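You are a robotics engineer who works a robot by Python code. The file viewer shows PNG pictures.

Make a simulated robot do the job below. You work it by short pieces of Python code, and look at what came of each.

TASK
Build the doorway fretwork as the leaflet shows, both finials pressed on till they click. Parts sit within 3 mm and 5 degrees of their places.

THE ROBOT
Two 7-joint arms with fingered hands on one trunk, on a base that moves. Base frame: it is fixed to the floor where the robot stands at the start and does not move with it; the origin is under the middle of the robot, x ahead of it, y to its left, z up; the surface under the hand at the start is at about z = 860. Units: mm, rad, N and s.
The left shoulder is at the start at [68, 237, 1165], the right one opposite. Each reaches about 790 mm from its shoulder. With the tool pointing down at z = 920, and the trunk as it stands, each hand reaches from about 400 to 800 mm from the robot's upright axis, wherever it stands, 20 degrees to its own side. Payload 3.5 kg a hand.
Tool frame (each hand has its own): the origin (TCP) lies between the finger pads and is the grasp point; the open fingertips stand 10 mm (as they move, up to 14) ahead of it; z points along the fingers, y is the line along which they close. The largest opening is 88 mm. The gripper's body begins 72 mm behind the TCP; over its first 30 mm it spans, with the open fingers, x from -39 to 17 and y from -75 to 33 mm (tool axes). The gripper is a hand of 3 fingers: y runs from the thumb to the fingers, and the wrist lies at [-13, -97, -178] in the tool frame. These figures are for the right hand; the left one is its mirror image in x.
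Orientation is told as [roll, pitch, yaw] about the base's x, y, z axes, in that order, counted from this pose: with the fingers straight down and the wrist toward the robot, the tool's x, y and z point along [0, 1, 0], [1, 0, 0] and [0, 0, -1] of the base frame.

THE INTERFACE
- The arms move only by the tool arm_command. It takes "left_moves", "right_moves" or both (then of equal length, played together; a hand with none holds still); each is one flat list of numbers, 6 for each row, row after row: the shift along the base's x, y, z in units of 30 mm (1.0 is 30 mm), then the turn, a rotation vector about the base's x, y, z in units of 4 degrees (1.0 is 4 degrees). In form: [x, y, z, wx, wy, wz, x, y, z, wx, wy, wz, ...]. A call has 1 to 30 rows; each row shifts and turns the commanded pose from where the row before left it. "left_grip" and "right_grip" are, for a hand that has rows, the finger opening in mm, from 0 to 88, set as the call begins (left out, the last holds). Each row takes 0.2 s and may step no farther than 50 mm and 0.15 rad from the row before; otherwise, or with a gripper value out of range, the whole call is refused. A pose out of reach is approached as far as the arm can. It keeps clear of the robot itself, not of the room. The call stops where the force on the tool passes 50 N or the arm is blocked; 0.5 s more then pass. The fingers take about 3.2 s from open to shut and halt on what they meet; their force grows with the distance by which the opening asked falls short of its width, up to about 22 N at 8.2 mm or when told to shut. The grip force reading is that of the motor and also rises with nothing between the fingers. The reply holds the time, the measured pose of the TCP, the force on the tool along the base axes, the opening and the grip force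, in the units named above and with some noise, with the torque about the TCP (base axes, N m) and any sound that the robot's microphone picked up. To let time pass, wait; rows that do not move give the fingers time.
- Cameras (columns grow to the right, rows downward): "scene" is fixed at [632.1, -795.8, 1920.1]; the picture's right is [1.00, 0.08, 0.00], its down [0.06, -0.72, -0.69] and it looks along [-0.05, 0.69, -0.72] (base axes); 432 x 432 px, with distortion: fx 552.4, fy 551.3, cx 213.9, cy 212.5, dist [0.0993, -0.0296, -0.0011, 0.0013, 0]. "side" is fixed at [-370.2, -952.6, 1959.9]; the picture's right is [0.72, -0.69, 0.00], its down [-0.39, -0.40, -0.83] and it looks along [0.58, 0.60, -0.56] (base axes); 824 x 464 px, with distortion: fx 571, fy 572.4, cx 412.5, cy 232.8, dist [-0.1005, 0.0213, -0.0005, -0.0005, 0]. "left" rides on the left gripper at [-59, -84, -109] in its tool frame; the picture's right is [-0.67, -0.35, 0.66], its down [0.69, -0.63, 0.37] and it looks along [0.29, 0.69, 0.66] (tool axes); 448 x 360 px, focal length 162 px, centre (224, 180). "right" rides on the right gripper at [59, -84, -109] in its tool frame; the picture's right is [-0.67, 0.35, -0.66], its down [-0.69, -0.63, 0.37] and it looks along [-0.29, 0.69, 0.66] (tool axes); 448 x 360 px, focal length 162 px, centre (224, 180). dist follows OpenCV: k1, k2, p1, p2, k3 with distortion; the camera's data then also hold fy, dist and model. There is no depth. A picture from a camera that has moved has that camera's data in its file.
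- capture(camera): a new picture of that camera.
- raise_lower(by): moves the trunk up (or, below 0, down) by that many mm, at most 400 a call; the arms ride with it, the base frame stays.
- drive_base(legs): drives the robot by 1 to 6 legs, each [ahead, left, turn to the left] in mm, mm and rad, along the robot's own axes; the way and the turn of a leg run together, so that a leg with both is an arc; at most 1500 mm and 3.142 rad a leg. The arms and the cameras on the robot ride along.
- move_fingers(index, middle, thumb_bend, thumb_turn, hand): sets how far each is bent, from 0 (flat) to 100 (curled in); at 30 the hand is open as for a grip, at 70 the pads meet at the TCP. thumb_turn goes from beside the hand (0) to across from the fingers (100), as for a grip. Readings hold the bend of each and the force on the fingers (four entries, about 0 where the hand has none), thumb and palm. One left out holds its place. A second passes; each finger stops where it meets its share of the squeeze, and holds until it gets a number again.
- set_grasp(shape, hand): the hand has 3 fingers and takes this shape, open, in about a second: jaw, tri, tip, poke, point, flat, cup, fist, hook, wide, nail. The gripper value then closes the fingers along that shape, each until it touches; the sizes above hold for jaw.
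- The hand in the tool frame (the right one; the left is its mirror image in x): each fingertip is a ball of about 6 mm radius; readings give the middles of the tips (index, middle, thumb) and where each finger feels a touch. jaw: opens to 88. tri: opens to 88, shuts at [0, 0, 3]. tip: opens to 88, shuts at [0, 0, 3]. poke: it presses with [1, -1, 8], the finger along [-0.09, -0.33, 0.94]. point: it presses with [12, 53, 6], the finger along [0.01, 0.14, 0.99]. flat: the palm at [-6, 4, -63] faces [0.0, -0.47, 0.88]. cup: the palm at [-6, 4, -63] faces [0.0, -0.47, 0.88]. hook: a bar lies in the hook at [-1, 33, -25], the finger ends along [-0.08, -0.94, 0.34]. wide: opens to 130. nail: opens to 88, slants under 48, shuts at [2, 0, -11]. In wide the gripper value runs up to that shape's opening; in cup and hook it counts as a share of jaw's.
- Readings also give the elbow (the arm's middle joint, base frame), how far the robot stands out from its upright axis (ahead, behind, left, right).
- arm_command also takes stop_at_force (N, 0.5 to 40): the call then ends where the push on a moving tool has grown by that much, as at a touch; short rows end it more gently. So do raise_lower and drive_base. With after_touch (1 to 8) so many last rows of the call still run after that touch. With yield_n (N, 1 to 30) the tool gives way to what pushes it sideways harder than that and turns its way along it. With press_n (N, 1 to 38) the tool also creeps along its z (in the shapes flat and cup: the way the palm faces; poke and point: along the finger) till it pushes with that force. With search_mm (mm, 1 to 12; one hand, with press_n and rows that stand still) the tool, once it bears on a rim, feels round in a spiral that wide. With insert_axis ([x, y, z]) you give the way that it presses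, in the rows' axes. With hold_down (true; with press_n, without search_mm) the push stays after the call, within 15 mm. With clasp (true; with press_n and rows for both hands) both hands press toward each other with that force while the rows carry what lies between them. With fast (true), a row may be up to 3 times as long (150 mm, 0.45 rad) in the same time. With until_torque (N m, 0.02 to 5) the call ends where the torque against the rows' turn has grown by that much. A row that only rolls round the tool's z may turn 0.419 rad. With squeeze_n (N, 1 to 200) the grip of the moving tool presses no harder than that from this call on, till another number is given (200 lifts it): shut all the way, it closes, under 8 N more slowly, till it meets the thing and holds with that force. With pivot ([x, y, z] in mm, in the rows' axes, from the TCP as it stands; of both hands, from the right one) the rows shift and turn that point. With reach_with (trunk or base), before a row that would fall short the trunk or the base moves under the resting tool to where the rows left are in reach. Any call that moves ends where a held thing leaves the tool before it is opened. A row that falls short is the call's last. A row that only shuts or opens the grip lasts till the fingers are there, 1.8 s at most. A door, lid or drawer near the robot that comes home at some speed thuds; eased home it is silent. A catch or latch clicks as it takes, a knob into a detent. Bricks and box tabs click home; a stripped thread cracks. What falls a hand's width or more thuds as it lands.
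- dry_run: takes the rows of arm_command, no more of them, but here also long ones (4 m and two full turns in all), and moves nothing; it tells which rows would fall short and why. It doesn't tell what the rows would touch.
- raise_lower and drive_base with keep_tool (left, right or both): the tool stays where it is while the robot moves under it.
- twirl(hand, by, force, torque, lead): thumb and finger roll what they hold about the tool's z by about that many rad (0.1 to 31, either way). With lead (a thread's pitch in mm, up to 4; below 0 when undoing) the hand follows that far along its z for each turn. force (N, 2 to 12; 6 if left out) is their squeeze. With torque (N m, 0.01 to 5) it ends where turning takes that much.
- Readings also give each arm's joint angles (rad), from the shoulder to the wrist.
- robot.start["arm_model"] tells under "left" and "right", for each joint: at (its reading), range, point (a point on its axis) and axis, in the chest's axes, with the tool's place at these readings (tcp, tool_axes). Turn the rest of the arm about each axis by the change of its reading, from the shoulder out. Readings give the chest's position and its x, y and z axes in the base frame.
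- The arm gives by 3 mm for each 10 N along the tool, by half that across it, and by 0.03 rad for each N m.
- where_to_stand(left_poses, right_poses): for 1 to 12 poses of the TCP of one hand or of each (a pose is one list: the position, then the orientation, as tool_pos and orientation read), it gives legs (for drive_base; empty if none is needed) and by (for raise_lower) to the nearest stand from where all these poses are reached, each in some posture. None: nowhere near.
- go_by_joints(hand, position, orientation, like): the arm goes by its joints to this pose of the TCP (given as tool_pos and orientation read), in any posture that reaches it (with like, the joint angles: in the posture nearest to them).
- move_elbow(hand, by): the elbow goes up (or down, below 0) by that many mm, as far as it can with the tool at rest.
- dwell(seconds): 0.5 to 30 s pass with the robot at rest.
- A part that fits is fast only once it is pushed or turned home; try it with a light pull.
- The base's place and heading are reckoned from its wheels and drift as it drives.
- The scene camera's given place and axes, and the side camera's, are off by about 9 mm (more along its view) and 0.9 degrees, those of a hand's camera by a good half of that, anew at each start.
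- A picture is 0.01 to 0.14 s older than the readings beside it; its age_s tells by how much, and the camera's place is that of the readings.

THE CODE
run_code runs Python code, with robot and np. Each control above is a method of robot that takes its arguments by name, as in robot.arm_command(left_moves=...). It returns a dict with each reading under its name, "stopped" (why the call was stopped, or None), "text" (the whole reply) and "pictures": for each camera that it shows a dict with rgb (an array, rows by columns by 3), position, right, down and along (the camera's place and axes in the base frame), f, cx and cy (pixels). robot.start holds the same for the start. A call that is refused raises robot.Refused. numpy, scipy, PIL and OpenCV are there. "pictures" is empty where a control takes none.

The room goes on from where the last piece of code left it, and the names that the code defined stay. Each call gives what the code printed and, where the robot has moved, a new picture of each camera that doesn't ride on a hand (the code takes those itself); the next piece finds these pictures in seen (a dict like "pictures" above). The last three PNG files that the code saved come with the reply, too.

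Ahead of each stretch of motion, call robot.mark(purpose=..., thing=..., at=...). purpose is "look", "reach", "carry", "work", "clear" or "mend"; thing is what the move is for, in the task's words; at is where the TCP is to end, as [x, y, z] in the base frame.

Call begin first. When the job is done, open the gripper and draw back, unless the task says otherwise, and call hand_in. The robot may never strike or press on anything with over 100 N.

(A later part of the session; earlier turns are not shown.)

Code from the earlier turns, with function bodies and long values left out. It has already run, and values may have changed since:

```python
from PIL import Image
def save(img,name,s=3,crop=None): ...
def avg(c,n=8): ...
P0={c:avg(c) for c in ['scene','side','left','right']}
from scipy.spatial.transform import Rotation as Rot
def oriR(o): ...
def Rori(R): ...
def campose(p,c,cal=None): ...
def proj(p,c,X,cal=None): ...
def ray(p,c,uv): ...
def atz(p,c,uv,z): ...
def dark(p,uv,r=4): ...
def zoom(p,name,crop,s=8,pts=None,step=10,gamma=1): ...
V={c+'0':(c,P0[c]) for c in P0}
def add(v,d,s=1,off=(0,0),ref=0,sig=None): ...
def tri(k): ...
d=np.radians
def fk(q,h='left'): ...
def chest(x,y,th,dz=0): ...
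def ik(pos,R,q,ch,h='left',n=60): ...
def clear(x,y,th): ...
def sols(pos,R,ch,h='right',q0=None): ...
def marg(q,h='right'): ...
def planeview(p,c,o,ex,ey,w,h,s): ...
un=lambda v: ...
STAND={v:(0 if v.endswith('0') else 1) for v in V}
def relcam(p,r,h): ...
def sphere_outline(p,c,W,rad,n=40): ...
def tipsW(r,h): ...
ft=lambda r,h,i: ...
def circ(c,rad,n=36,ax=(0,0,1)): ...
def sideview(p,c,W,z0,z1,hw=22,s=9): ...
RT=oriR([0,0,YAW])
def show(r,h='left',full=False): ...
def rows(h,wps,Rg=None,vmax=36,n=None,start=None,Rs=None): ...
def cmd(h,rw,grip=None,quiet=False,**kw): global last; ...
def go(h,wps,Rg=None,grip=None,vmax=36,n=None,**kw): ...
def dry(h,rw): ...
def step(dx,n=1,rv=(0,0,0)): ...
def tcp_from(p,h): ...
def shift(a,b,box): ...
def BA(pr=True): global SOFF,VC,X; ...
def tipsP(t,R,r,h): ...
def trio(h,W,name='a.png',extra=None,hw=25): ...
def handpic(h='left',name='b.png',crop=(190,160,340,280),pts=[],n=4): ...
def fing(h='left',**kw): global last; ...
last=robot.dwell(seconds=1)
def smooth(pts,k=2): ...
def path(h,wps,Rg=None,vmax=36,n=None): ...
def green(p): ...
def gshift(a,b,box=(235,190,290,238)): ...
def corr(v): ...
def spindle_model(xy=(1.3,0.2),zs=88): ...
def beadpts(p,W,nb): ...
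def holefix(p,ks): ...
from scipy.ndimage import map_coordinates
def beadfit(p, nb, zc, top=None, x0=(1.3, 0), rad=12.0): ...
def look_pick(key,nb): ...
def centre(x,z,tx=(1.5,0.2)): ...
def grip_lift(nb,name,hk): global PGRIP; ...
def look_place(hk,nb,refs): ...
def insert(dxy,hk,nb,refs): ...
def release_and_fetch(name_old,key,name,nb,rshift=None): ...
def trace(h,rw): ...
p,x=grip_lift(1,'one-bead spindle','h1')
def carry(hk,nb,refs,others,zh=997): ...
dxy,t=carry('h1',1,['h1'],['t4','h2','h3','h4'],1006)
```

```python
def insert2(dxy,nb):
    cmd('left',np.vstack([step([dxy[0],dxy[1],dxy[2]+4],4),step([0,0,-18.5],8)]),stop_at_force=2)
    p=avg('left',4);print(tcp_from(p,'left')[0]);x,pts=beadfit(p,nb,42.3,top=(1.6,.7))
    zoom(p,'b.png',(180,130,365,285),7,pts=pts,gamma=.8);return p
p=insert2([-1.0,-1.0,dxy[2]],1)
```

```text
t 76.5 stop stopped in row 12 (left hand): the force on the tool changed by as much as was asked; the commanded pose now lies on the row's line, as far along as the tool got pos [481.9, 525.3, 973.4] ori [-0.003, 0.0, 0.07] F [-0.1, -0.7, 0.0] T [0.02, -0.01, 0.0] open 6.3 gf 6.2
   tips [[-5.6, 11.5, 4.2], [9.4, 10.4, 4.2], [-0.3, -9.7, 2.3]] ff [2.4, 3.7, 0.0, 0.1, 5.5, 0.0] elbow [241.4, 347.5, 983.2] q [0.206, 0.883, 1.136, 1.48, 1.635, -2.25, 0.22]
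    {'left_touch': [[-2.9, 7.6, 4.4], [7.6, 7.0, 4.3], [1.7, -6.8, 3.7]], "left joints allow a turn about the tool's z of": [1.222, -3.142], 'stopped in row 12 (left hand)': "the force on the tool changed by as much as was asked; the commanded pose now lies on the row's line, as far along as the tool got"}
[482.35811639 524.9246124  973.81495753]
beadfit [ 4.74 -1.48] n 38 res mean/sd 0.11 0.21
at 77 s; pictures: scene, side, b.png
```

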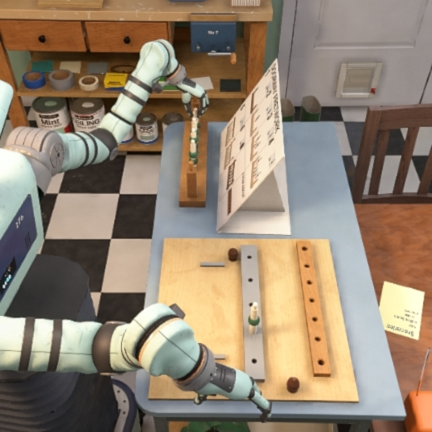

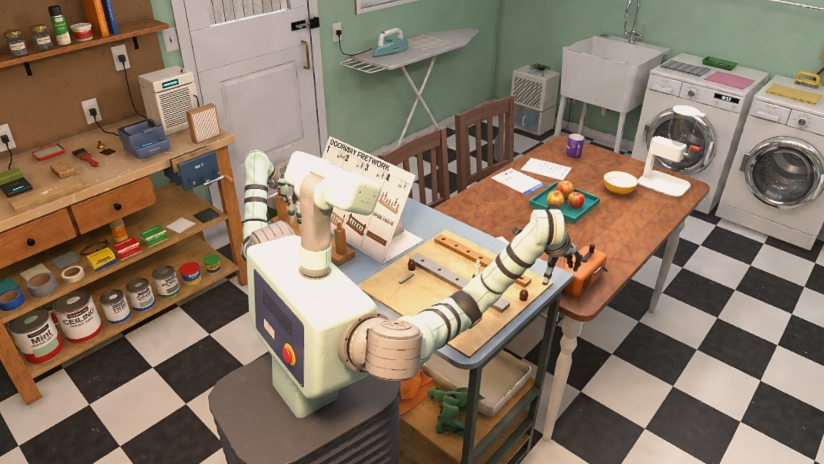

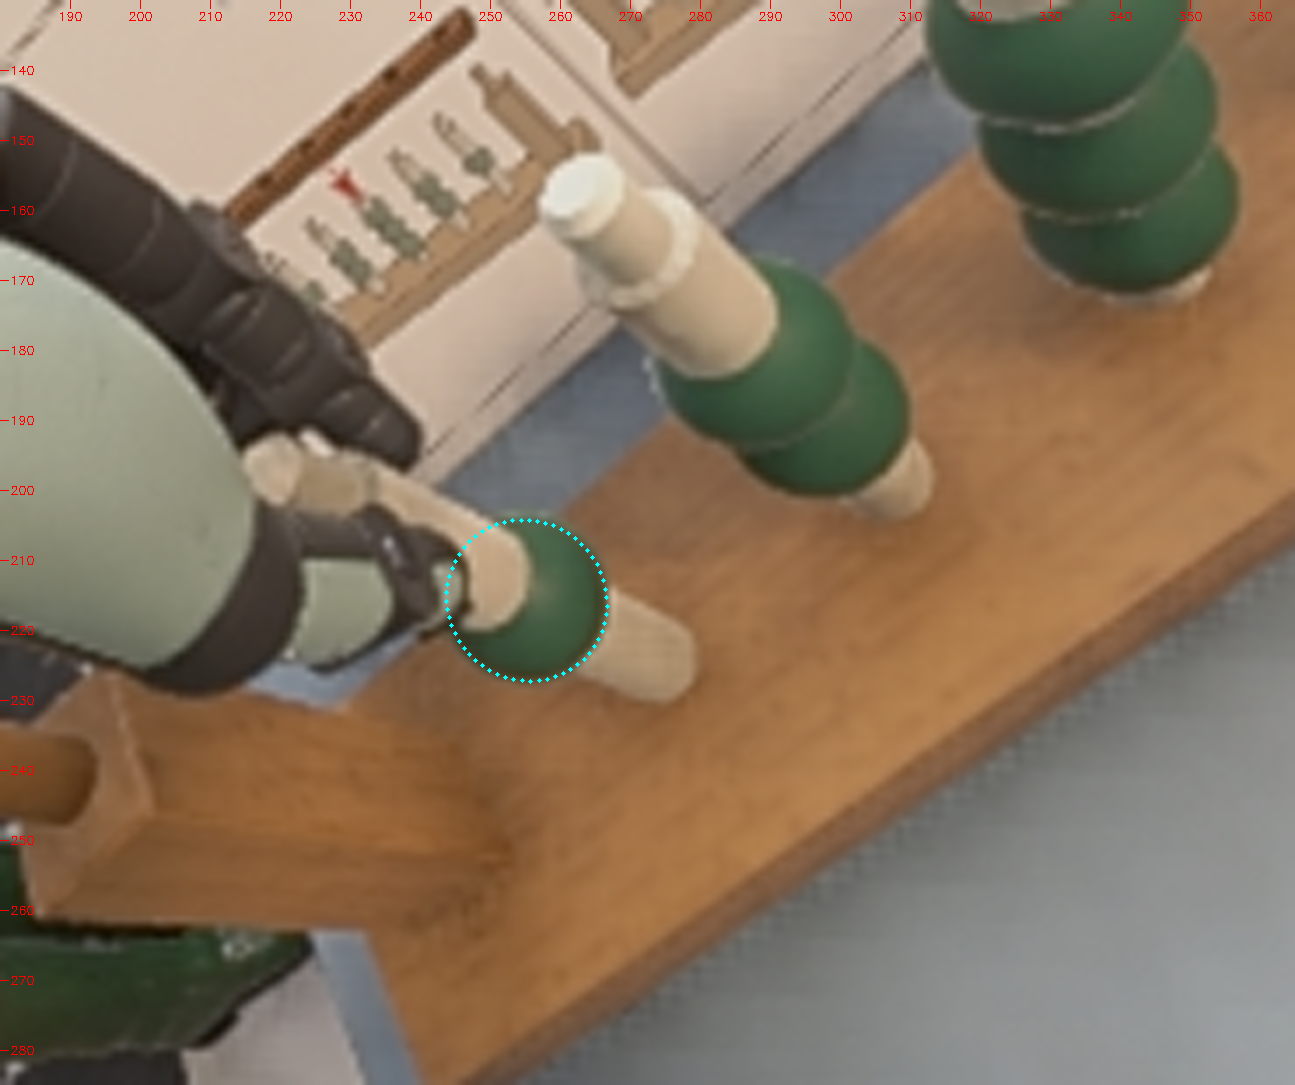

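```python
PH1=p
x,z=release_and_fetch('one-bead spindle','t4','second one-bead spindle',1)
assert np.abs(x-[1.5,.2]).max()<1.3
p,x=grip_lift(1,'second one-bead spindle','h5');PRACK=p
assert np.abs(x-[1.8,0]).max()<3
dxy,t=carry('h5',1,['h5'],['h3','h4'],1006)
beadfit(avg('left',4),1,42.3,top=(1.6,.7));
```

```text
t 83.5 stop None pos [674.5, -145.1, 972.2] ori [-0.001, -0.002, 0.07] F [0.0, -0.4, 0.7] T [-0.01, -0.01, 0.0] open 31.2 gf 0.0
   tips [[-5.0, 22.5, 4.0], [9.5, 21.8, 3.0], [0.5, -23.1, 3.2]] ff [0.0, 0.0, 0.0, 0.1, 0.0, 0.1] elbow [480.7, 121.4, 1071.0] q [1.276, 0.49, -0.852, 1.628, 1.319, -2.14, 1.983]
    {"left joints allow a turn about the tool's z of": [2.443, -0.698]}
tcp [ 673.4 -144.4  972.5] by map [  2.02639901   0.12553063 -15.79665736]
beadfit [ 0.67 -1.21] n 40 res mean/sd 0.11 0.21
corr [-1.35 -0.92  0.17]
tcp [ 673.2 -145.2  973.8] by map [  2.75898757   0.36475367 -14.43584424]
beadfit [1.26 0.06] n 45 res mean/sd 0.21 0.27
t 85.9 stop None pos [672.0, -144.1, 973.5] ori [-0.001, -0.002, 0.07] F [0.7, -0.1, 1.2] T [-0.01, -0.04, -0.01] open 7.2 gf 3.8
   tips [[-6.9, 12.4, 3.7], [8.1, 11.5, 4.3], [-1.1, -10.2, 2.5]] ff [1.4, 2.4, 0.0, 0.0, 3.8, 0.1] elbow [480.7, 121.4, 1071.0] q [1.278, 0.489, -0.852, 1.632, 1.325, -2.147, 1.99]
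    {'left_mean force': [0.01, -0.03, 0.51], 'left_touch': [[-3.6, 7.3, 4.8], [7.0, 6.2, 3.4], [0.5, -5.1, 3.2]], 'right_mean force': [-0.06, 0.07, 0.04]}
   bend [64.0, 65.0, 68.0, 100.0]
beadfit [0.97 0.35] n 47 res mean/sd 0.19 0.24
t 87.1 stop None pos [673.5, -144.0, 997.6] ori [-0.001, -0.002, 0.07] F [-0.7, 0.1, -0.2] T [0.02, -0.03, -0.01] open 6.6 gf 5.2
   tips [[-4.7, 11.1, 4.1], [9.7, 10.4, 3.9], [0.2, -10.5, 2.5]] ff [2.8, 3.2, 0.0, 0.0, 4.6, 0.0] elbow [486.0, 120.4, 1083.6] q [1.323, 0.496, -0.829, 1.63, 1.398, -2.204, 2.014]
    {'left_touch': [[-2.9, 6.6, 3.5], [6.6, 6.9, 4.3], [0.2, -5.3, 3.5]], "left joints allow a turn about the tool's z of": [2.443, -0.698]}
beadfit [ 3.55 -2.28] n 47 res mean/sd 0.17 0.21
[-0.3062787  1.4064146]
t 92.1 stop None pos [493.2, 326.5, 1005.6] ori [-0.003, 0.0, 0.07] F [-0.3, -1.1, -0.6] T [0.02, -0.01, -0.03] open 6.6 gf 5.0
   tips [[-4.6, 10.1, 3.9], [9.7, 10.4, 3.9], [0.2, -10.5, 2.5]] ff [2.9, 3.3, 0.0, 0.0, 4.7, 0.1] elbow [214.7, 335.8, 963.1] q [0.077, 0.819, 0.836, 2.206, 1.887, -2.395, 1.052]
    {'left_touch': [[-2.8, 7.2, 3.4], [7.3, 7.0, 3.9], [1.1, -6.3, 2.3]], "left joints allow a turn about the tool's z of": [1.571, -1.92]}
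tcp [ 494.   325.9 1007.2]
beadfit [ 4.2  -3.11] n 34 res mean/sd 0.1 0.23
h5 [-1.66  0.16  0.  ]
hole in tool [  3.03   0.7  122.17]
to go [  3.88  -0.96 -21.67]
beadfit [ 3.74 -3.73] n 34 res mean/sd 0.1 0.23
at 92 s; pictures: scene, side, b.png, a.png
```

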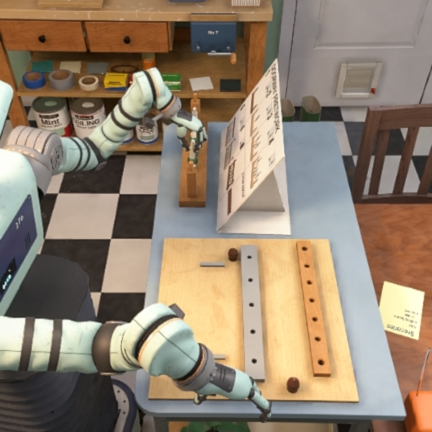

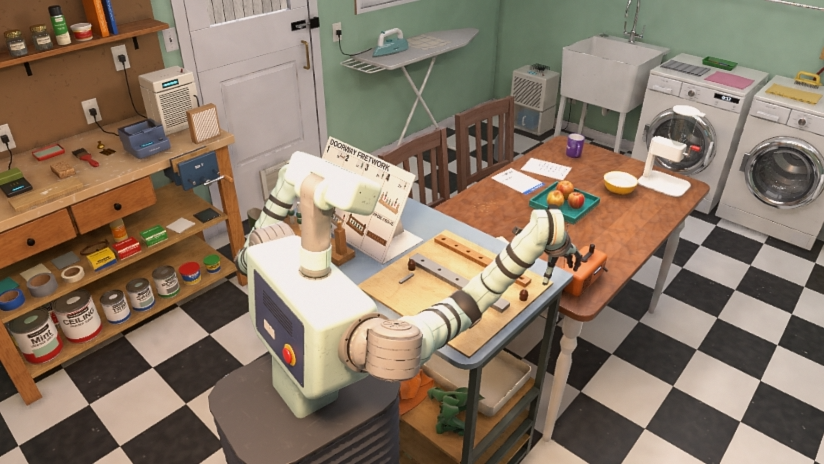

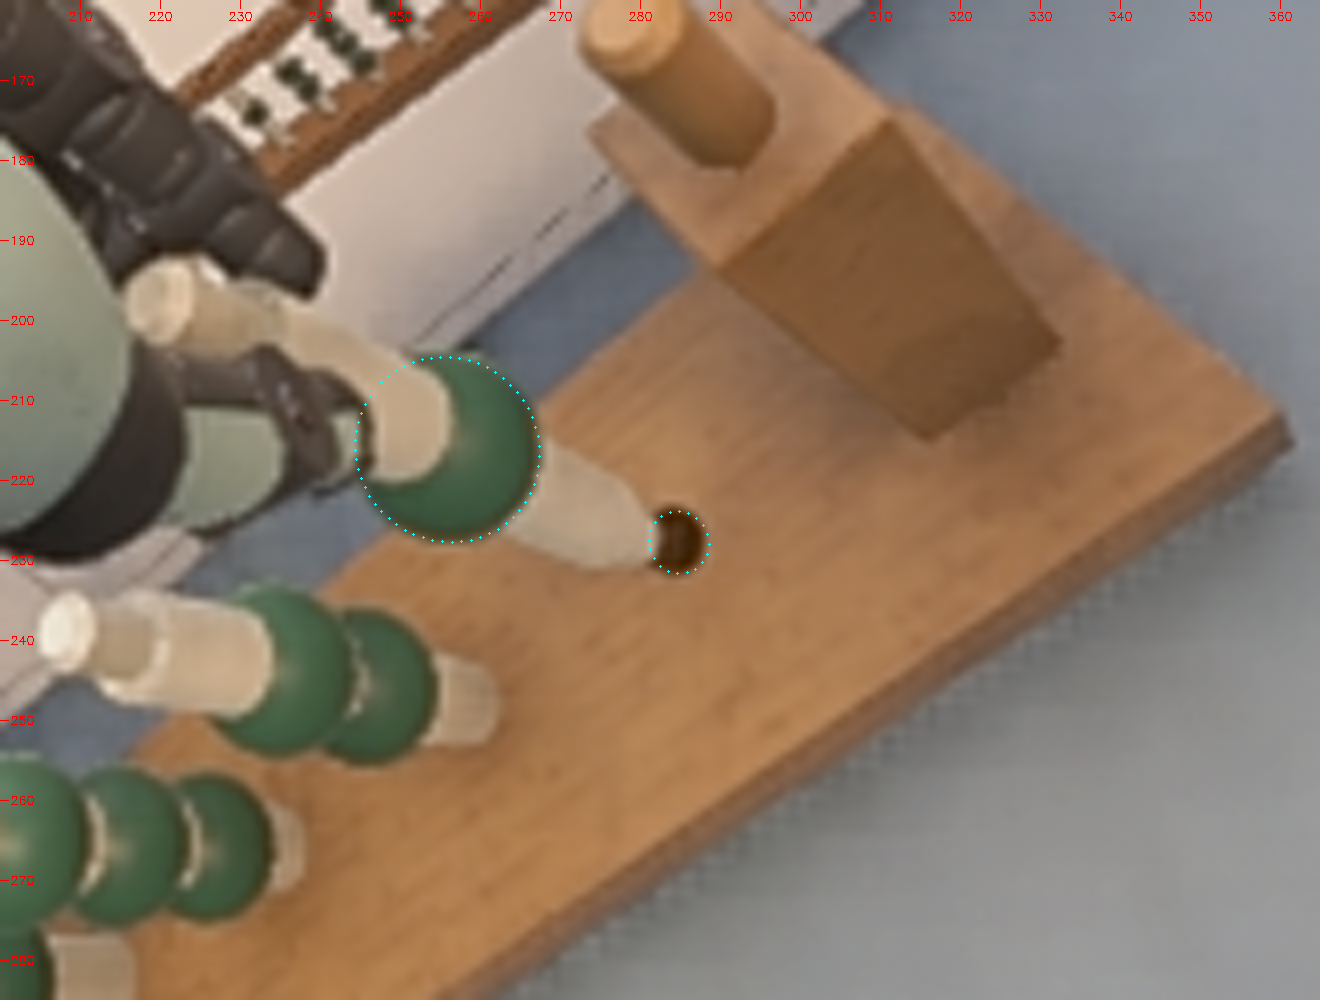

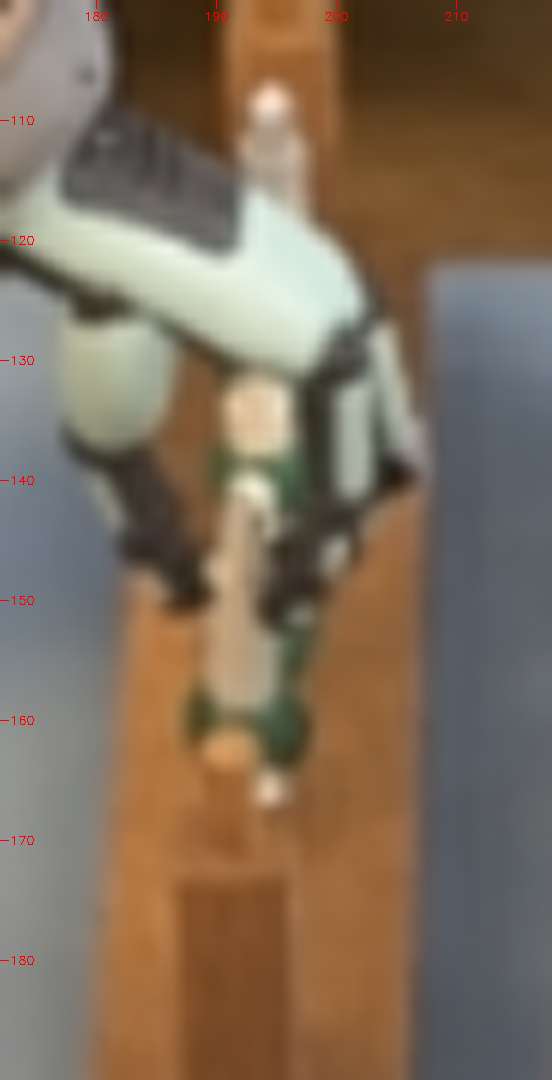

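```python
PH5=avg('left',4)
p=insert2([4.2,-1.0,dxy[2]],1)
```

```text
t 95.0 stop stopped in row 12 (left hand): the force on the tool changed by as much as was asked; the commanded pose now lies on the row's line, as far along as the tool got pos [497.8, 324.4, 975.3] ori [-0.003, 0.0, 0.07] F [-0.4, 0.4, 0.4] T [0.03, -0.02, 0.02] open 6.6 gf 5.2
   tips [[-4.6, 10.1, 3.9], [9.7, 10.4, 3.9], [1.5, -11.2, 2.7]] ff [2.6, 3.4, 0.1, 0.1, 5.1, 0.1] elbow [216.0, 307.3, 932.7] q [0.105, 0.691, 0.812, 2.204, 1.761, -2.386, 0.948]
    {'left_touch': [[-3.1, 6.2, 4.0], [7.6, 7.0, 4.5], [1.1, -5.2, 3.4]], "left joints allow a turn about the tool's z of": [1.745, -1.396], 'stopped in row 12 (left hand)': "the force on the tool changed by as much as was asked; the commanded pose now lies on the row's line, as far along as the tool got"}
[498.64110584 324.31356076 976.75049272]
beadfit [ 5.64 -5.99] n 42 res mean/sd 0.12 0.2
at 95 s; pictures: scene, side, b.png
```

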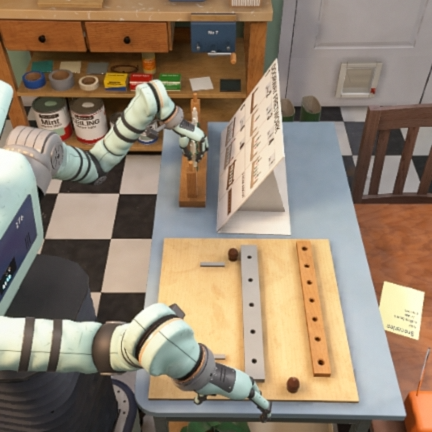

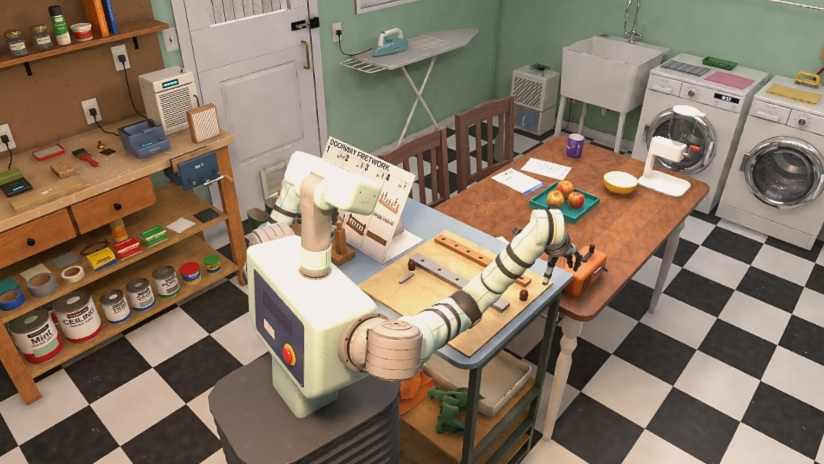

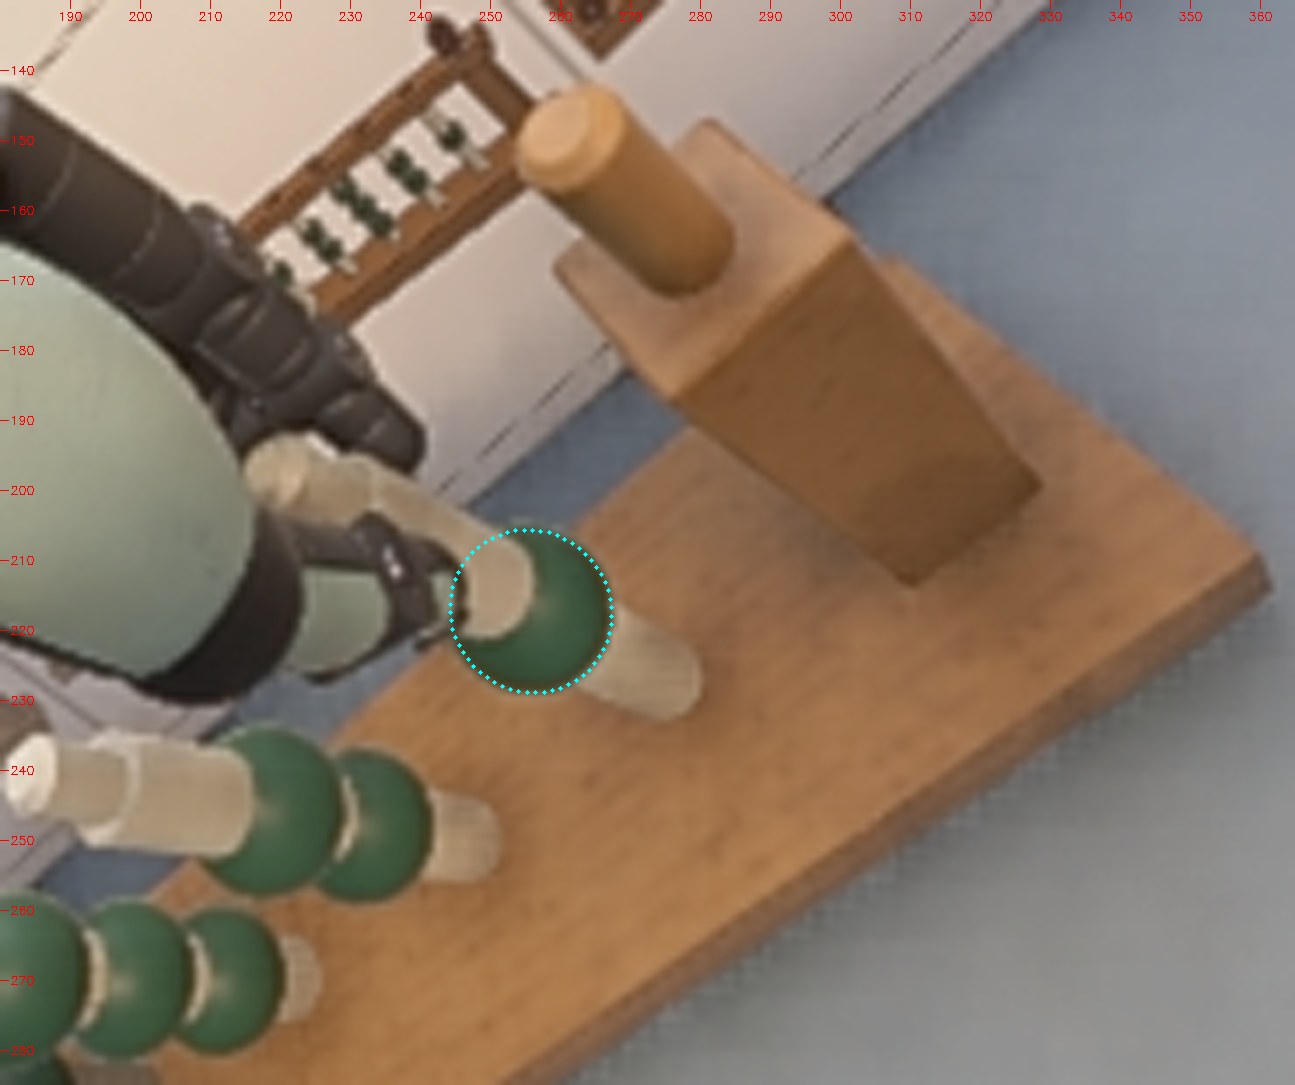

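```python
PH5b=p
cmd('left',step([-3.4,2.6,-3],3),stop_at_force=2.5)
p=avg('left',4);print(tcp_from(p,'left')[0]);x,pts=beadfit(p,1,42.8,top=(1.3,.3))
zoom(p,'b.png',(180,130,365,285),7,pts=pts,gamma=.8);PH5c=p
print({k:X[k].round(1) for k in X if k[0] in 'arf'})
ch=(np.array(last['chest position']),np.array(last['chest axes']).T)
for yw in(0,-20,-35,-50):
    q,e,pts=ik([757,-258,888],oriR([0,0,d(yw)]),np.array([1.278,0.489,-0.852,1.632,1.325,-2.147,1.99]),ch,n=200);print(yw,q.round(2),e.round(4),pts[3].round())
```

```text
t 96.1 stop None pos [494.9, 327.9, 972.8] ori [-0.003, -0.002, 0.07] F [-0.4, -0.4, 1.7] T [0.0, 0.0, -0.01] open 6.6 gf 5.6
   tips [[-4.6, 10.1, 3.9], [9.7, 10.4, 3.9], [1.5, -11.2, 2.7]] ff [2.9, 3.6, 0.1, 0.0, 4.9, 0.0] elbow [210.9, 307.4, 932.1] q [0.094, 0.681, 0.827, 2.206, 1.759, -2.382, 0.927]
    {'left_touch': [[-2.8, 6.6, 3.9], [6.7, 6.6, 4.0], [0.9, -6.6, 3.0]], "left joints allow a turn about the tool's z of": [1.745, -1.396]}
[494.90971529 326.72338381 973.27648175]
beadfit [ 2.74 -1.01] n 44 res mean/sd 0.17 0.23
{'aFL': array([809.7, 130.1, 884.9]), 'aFR': array([ 833.3, -227.8,  885. ]), 'aNL': array([775.3, 126.8, 884.9]), 'aNR': array([ 801. , -229.6,  884.9]), 'f1': array([620. ,  73.5, 883.7]), 'f2': array([ 757. , -257.9,  883.8]), 'r1': array([795.1, 104.6, 884.2]), 'r2': array([799.1,  49.9, 884.1]), 'r3': array([802.6,  -0.2, 884.2]), 'r4': array([805.7, -49.9, 884.1]), 'r5': array([809. , -99.6, 884.2]), 'r6': array([ 812.2, -149.2,  884.1]), 'r7': array([ 815.7, -203.9,  884.2])}
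0 [ 1.55 -0.07 -0.97  0.36  0.96 -1.24  1.31] 0.0004 [ 445.  -59. 1107.]
-20 [ 1.46  0.07 -0.94  0.6   1.05 -1.15  0.93] 0.0005 [ 463.  -15. 1090.]
-35 [ 1.45  0.09 -0.89  0.57  1.2  -1.06  0.51] 0.0002 [ 466.   -7. 1090.]
-50 [ 1.5   0.04 -0.78  0.34  1.43 -1.01 -0.04] 0.0006 [ 462.  -26. 1104.]
at 96 s; pictures: scene, side, b.png
```

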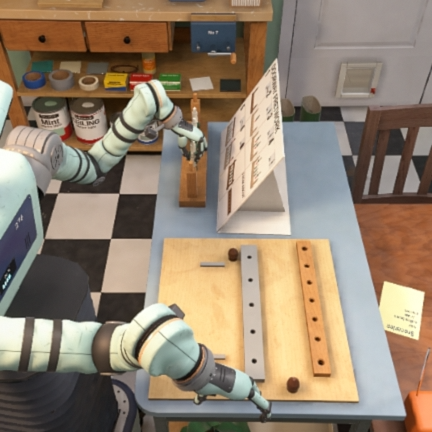

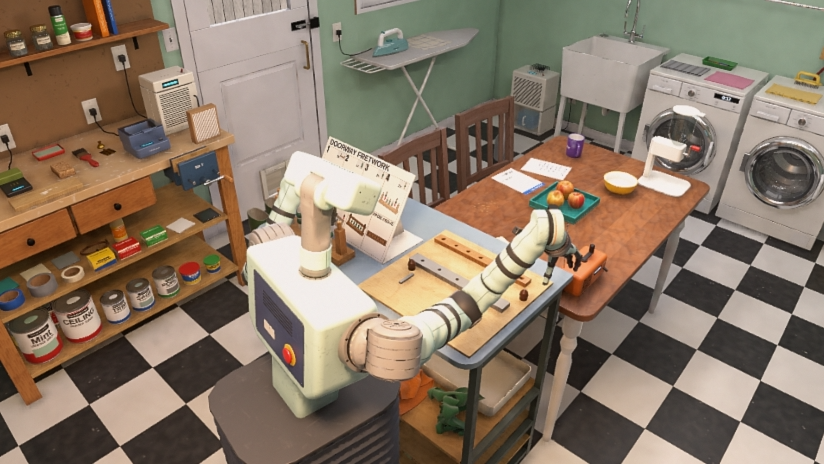

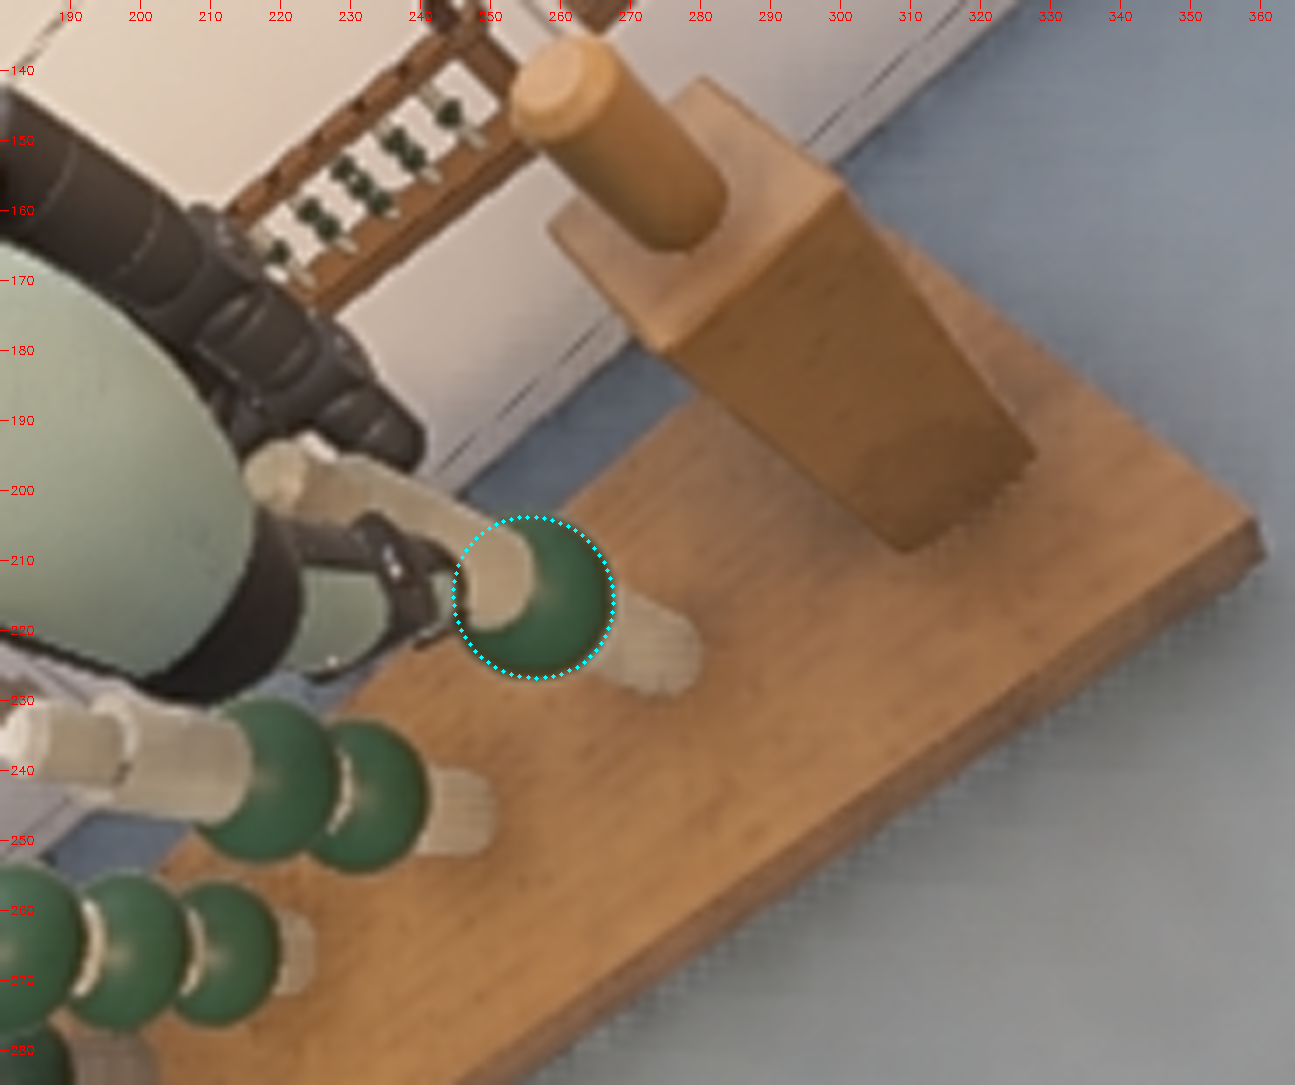

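```python
c=np.array(last['left_tool_pos'])
robot.mark(purpose='clear',thing='second one-bead spindle',at=[float(c[0]),float(c[1]),1020.])
cmd('left',step([0,0,0]),32,quiet=True)
PH5d=avg('left',4)
RC=np.mean([X[k] for k in('aFL','aFR','aNL','aNR')],0);print(RC,np.arctan2(*((X['r7']-X['r1'])[:2]*[1,-1])))
g=RC-RT@np.array([1,0,0]);g[2]=900
robot.mark(purpose='reach',thing='top rail',at=[float(g[0]),float(g[1]),880.])
rw=path('left',[[c[0],c[1],1030],[c[0]+15,c[1]-20,1060],[600,130,1060],[770,-30,1010],[g[0],g[1],950],g],Rg=RT,vmax=40)
d_=robot.dry_run(left_moves=[float(x) for x in rw.ravel()])['text'];assert d_.startswith('every'),d_
cmd('left',rw,56)
p=avg('left',4);print(tcp_from(p,'left')[0]);V['left6']=('left',p);STAND['left6']=1
zoom(p,'a.png',(0,0,448,360),3,pts=[proj(p,'left',x) for x in X.values()],step=20)
ps=avg('scene');pd=avg('side');PA=dict(scene=ps,side=pd)
Image.fromarray(np.hstack([zoom(ps,None,(170,85,220,210),8),zoom(pd,None,(262,160,362,285),8)])).save('b.png')
trio('left',RC,name='c.png',hw=35);
```

```text
[804.82462916 -50.13766644 884.93149545] 0.06651787482597216
t 101.6 stop None pos [804.7, -51.5, 899.7] ori [0.001, 0.003, 0.065] F [0.3, 0.7, -0.4] T [-0.05, -0.05, 0.0] open 53.7 gf 0.1
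   tips [[-5.7, 32.8, 3.3], [8.7, 32.9, 3.3], [0.5, -35.5, 1.1]] ff [0.0, 0.0, 0.0, 0.1, 0.1, 0.1] elbow [470.3, 117.8, 1045.2] q [1.18, 0.431, -0.618, 1.054, 0.901, -1.536, 1.229]
    {"left joints allow a turn about the tool's z of": [1.047, -0.698]}
[805.75932713 -51.30597136 900.51088424]
at 102 s; pictures: scene, side, a.png, b.png, c.png
```

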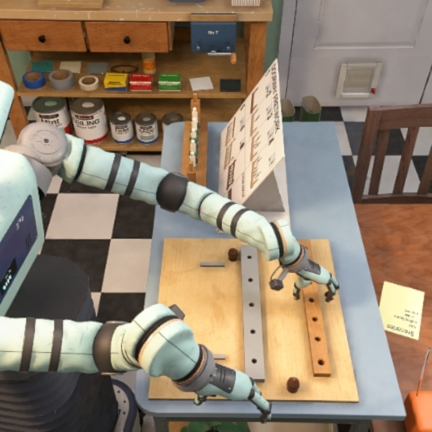

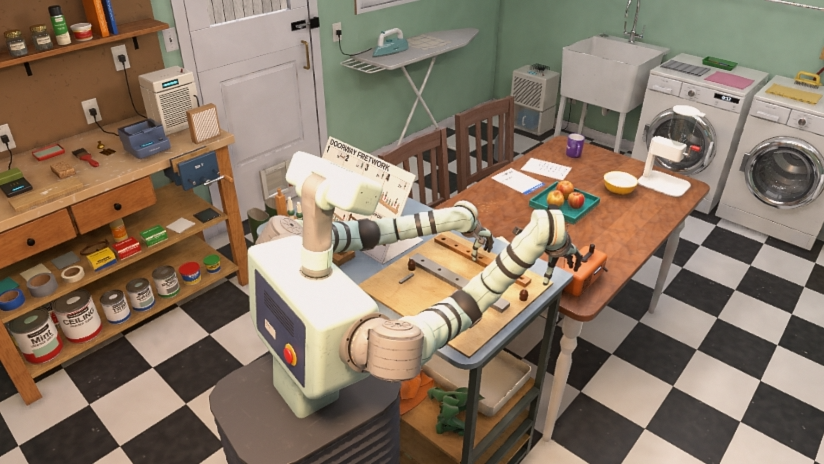

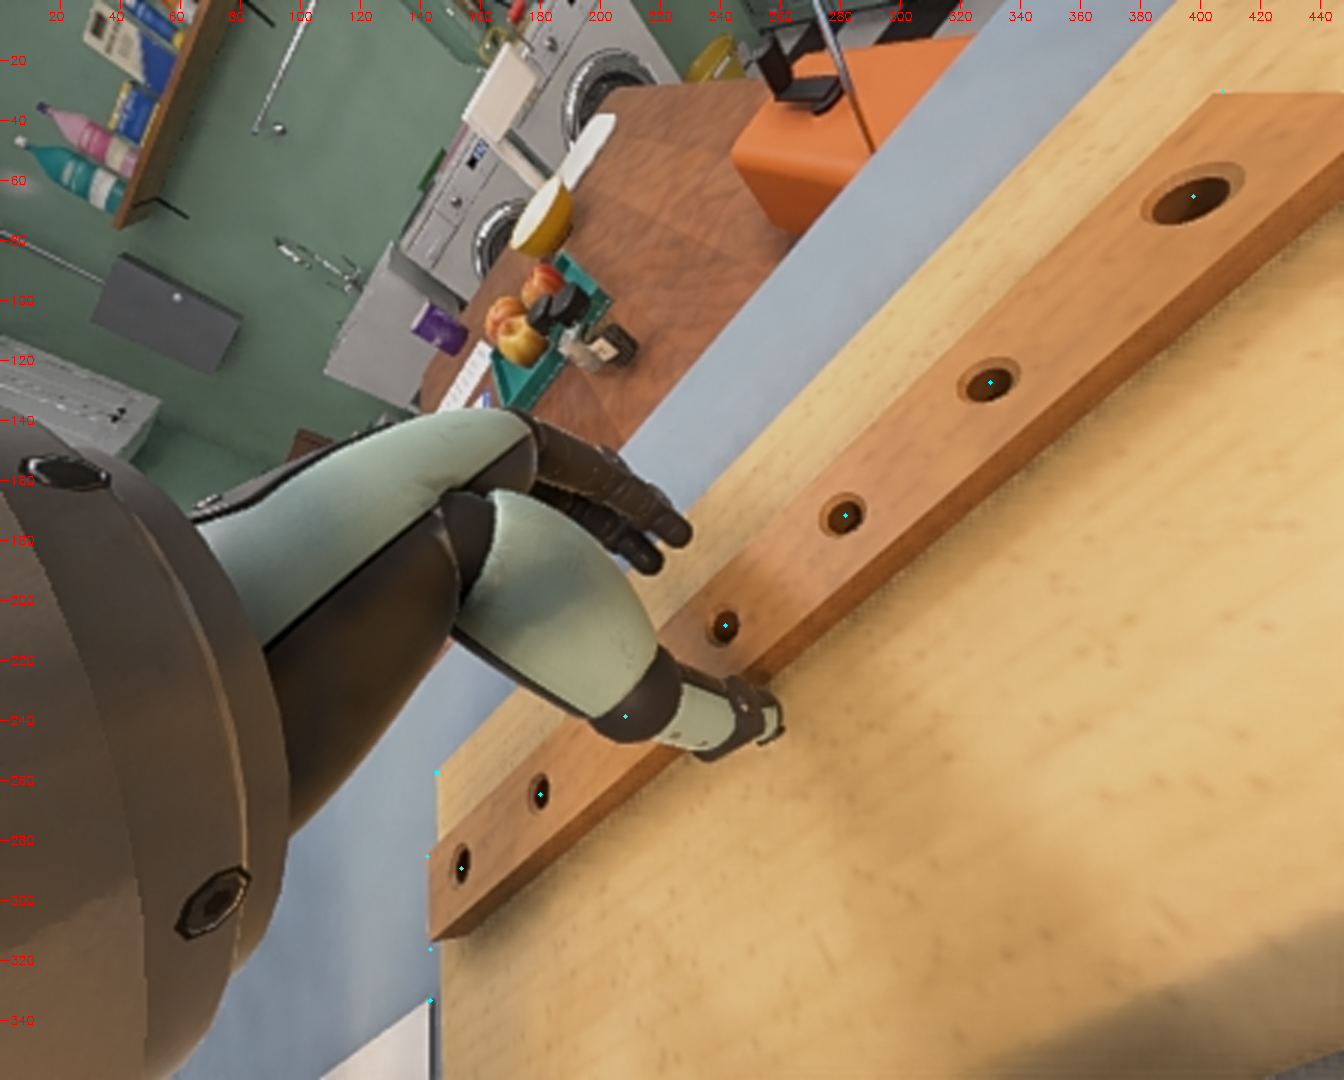

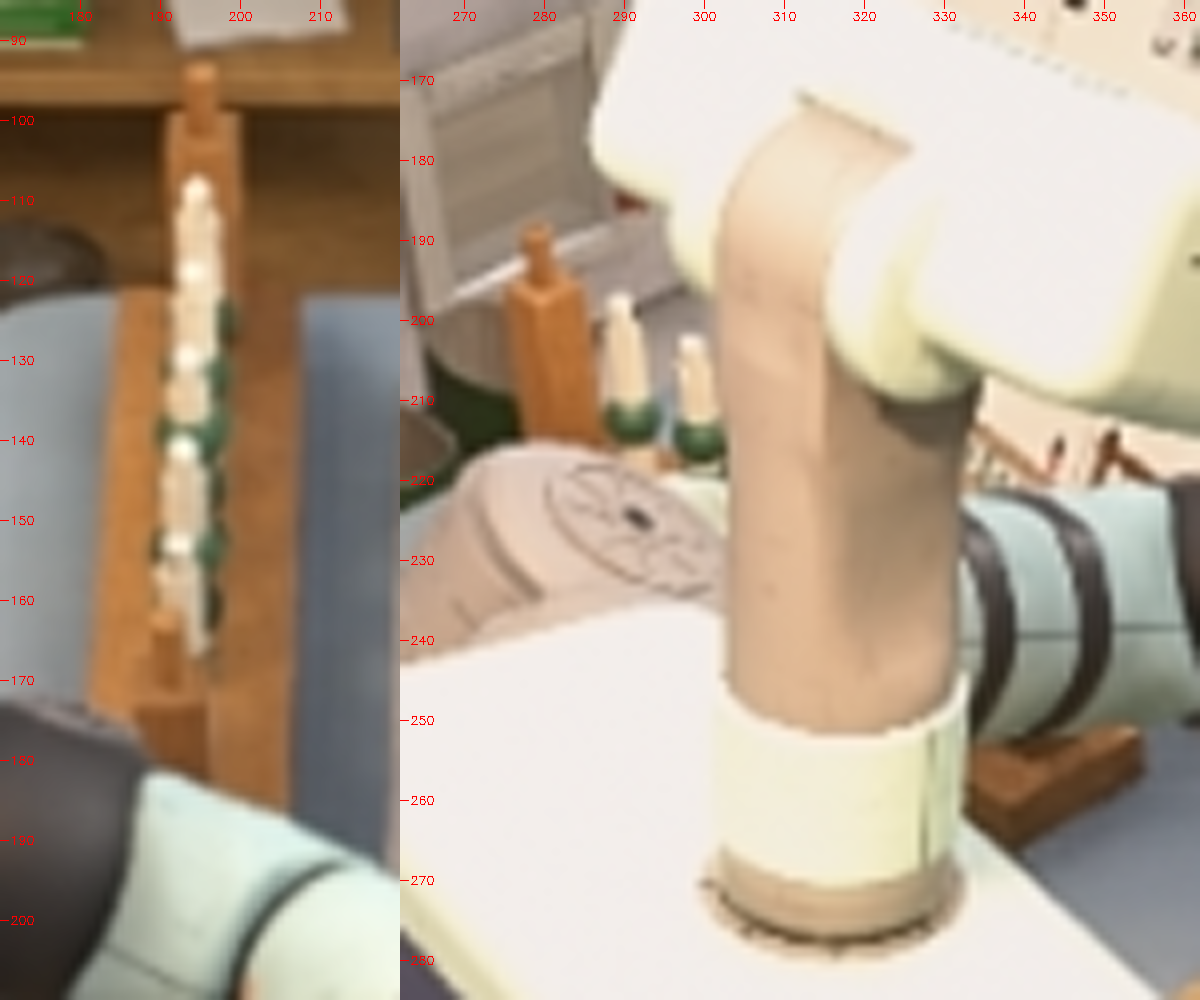

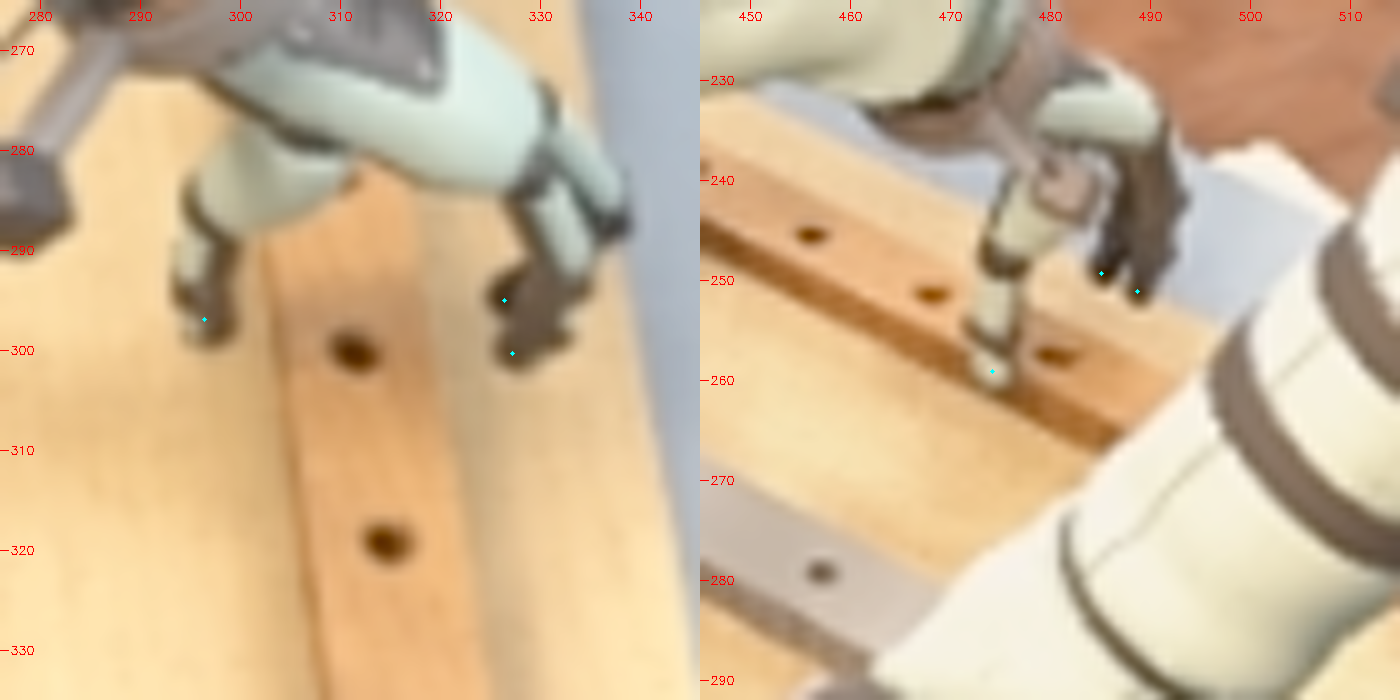

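```python
def edgepts(p,c,W,T,w=3,cal=None,thr=4):
    # W: model points, T: tangents; returns image edge points and normals
    uv=proj(p,c,W,cal);t=proj(p,c,W+.5*T,cal)-uv;t/=np.linalg.norm(t,axis=1)[:,None];n=np.stack([-t[:,1],t[:,0]],1)
    s=np.arange(-w-1,w+1.01,.125);out=[];im=p['rgb'].astype(float)
    for i in range(len(W)):
        if not(4<uv[i,0]<im.shape[1]-4 and 4<uv[i,1]<im.shape[0]-4): continue
        pr=0
        for a in(-1,0,1):
            Q=uv[i]+a*t[i]+s[:,None]*n[i]-.5
            pr=pr+np.stack([map_coordinates(im[...,k],[Q[:,1],Q[:,0]],order=1) for k in range(3)],1)/3
        g=np.linalg.norm(pr[12:]-pr[:-12],axis=1);ss=s[6:-6];k=g.argmax()
        if g[k]<thr or k<2 or k>len(g)-3: continue
        ww=np.clip(g-.6*g[k],0,None)*(np.abs(ss-ss[k])<1.3);out.append((i,uv[i]+n[i]*(ww*ss).sum()/ww.sum(),n[i]))
    return out
RZ=Rot.from_euler('z',0.0665).as_matrix()
def railmodel(dm):
    L,Wd,T,a,b,r1,r2=dm;Pn=[];Tn=[]
    for y in list(np.arange(-172,-22,6))+list(np.arange(112,172,6)):
        for x,z in((Wd/2,0),(-Wd/2,0),(-Wd/2,-T)): Pn.append([x,y,z]);Tn.append([0,1,0])
    for x in np.arange(-12,13,3):
        for s in(1,-1): Pn.append([x,s*L/2,0]);Tn.append([1,0,0])
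    for y,rr in((-b,r2),(-2*a,r1),(-a,r1),(0,r1),(2*a,r1),(b,r2)):
        for k in np.linspace(0,2*np.pi,16,endpoint=False):
            Pn.append([rr*np.cos(k),y+rr*np.sin(k),-1.]);Tn.append([-np.sin(k),np.cos(k),0])
    return np.array(Pn,float),np.array(Tn,float)
Image.fromarray(np.vstack([planeview(p,'left',RC+RZ@[28,y0,0],RZ@[0,-1,0],RZ@[-1,0,0],190,62,7) for y0 in(190,0)])).save('a.png')
add('left6',dict(aFR=(1216,93),aFL=(430,853),bFL=(437,773),lback=(432,996)),3,sig=.4)
for k,rr in(('r1',9),('r2',8),('r4',8),('r5',9),('r6',11),('r7',17)): add('left6',{k:proj(p,'left',X[k])},ref=rr,sig=.5)
zoom(p,'b.png',(130,245,200,325),12)
zoom(PH1,'c.png',(130,190,270,300),10,gamma=.7);
```

```text
at 102 s; pictures: a.png, b.png, c.png
```

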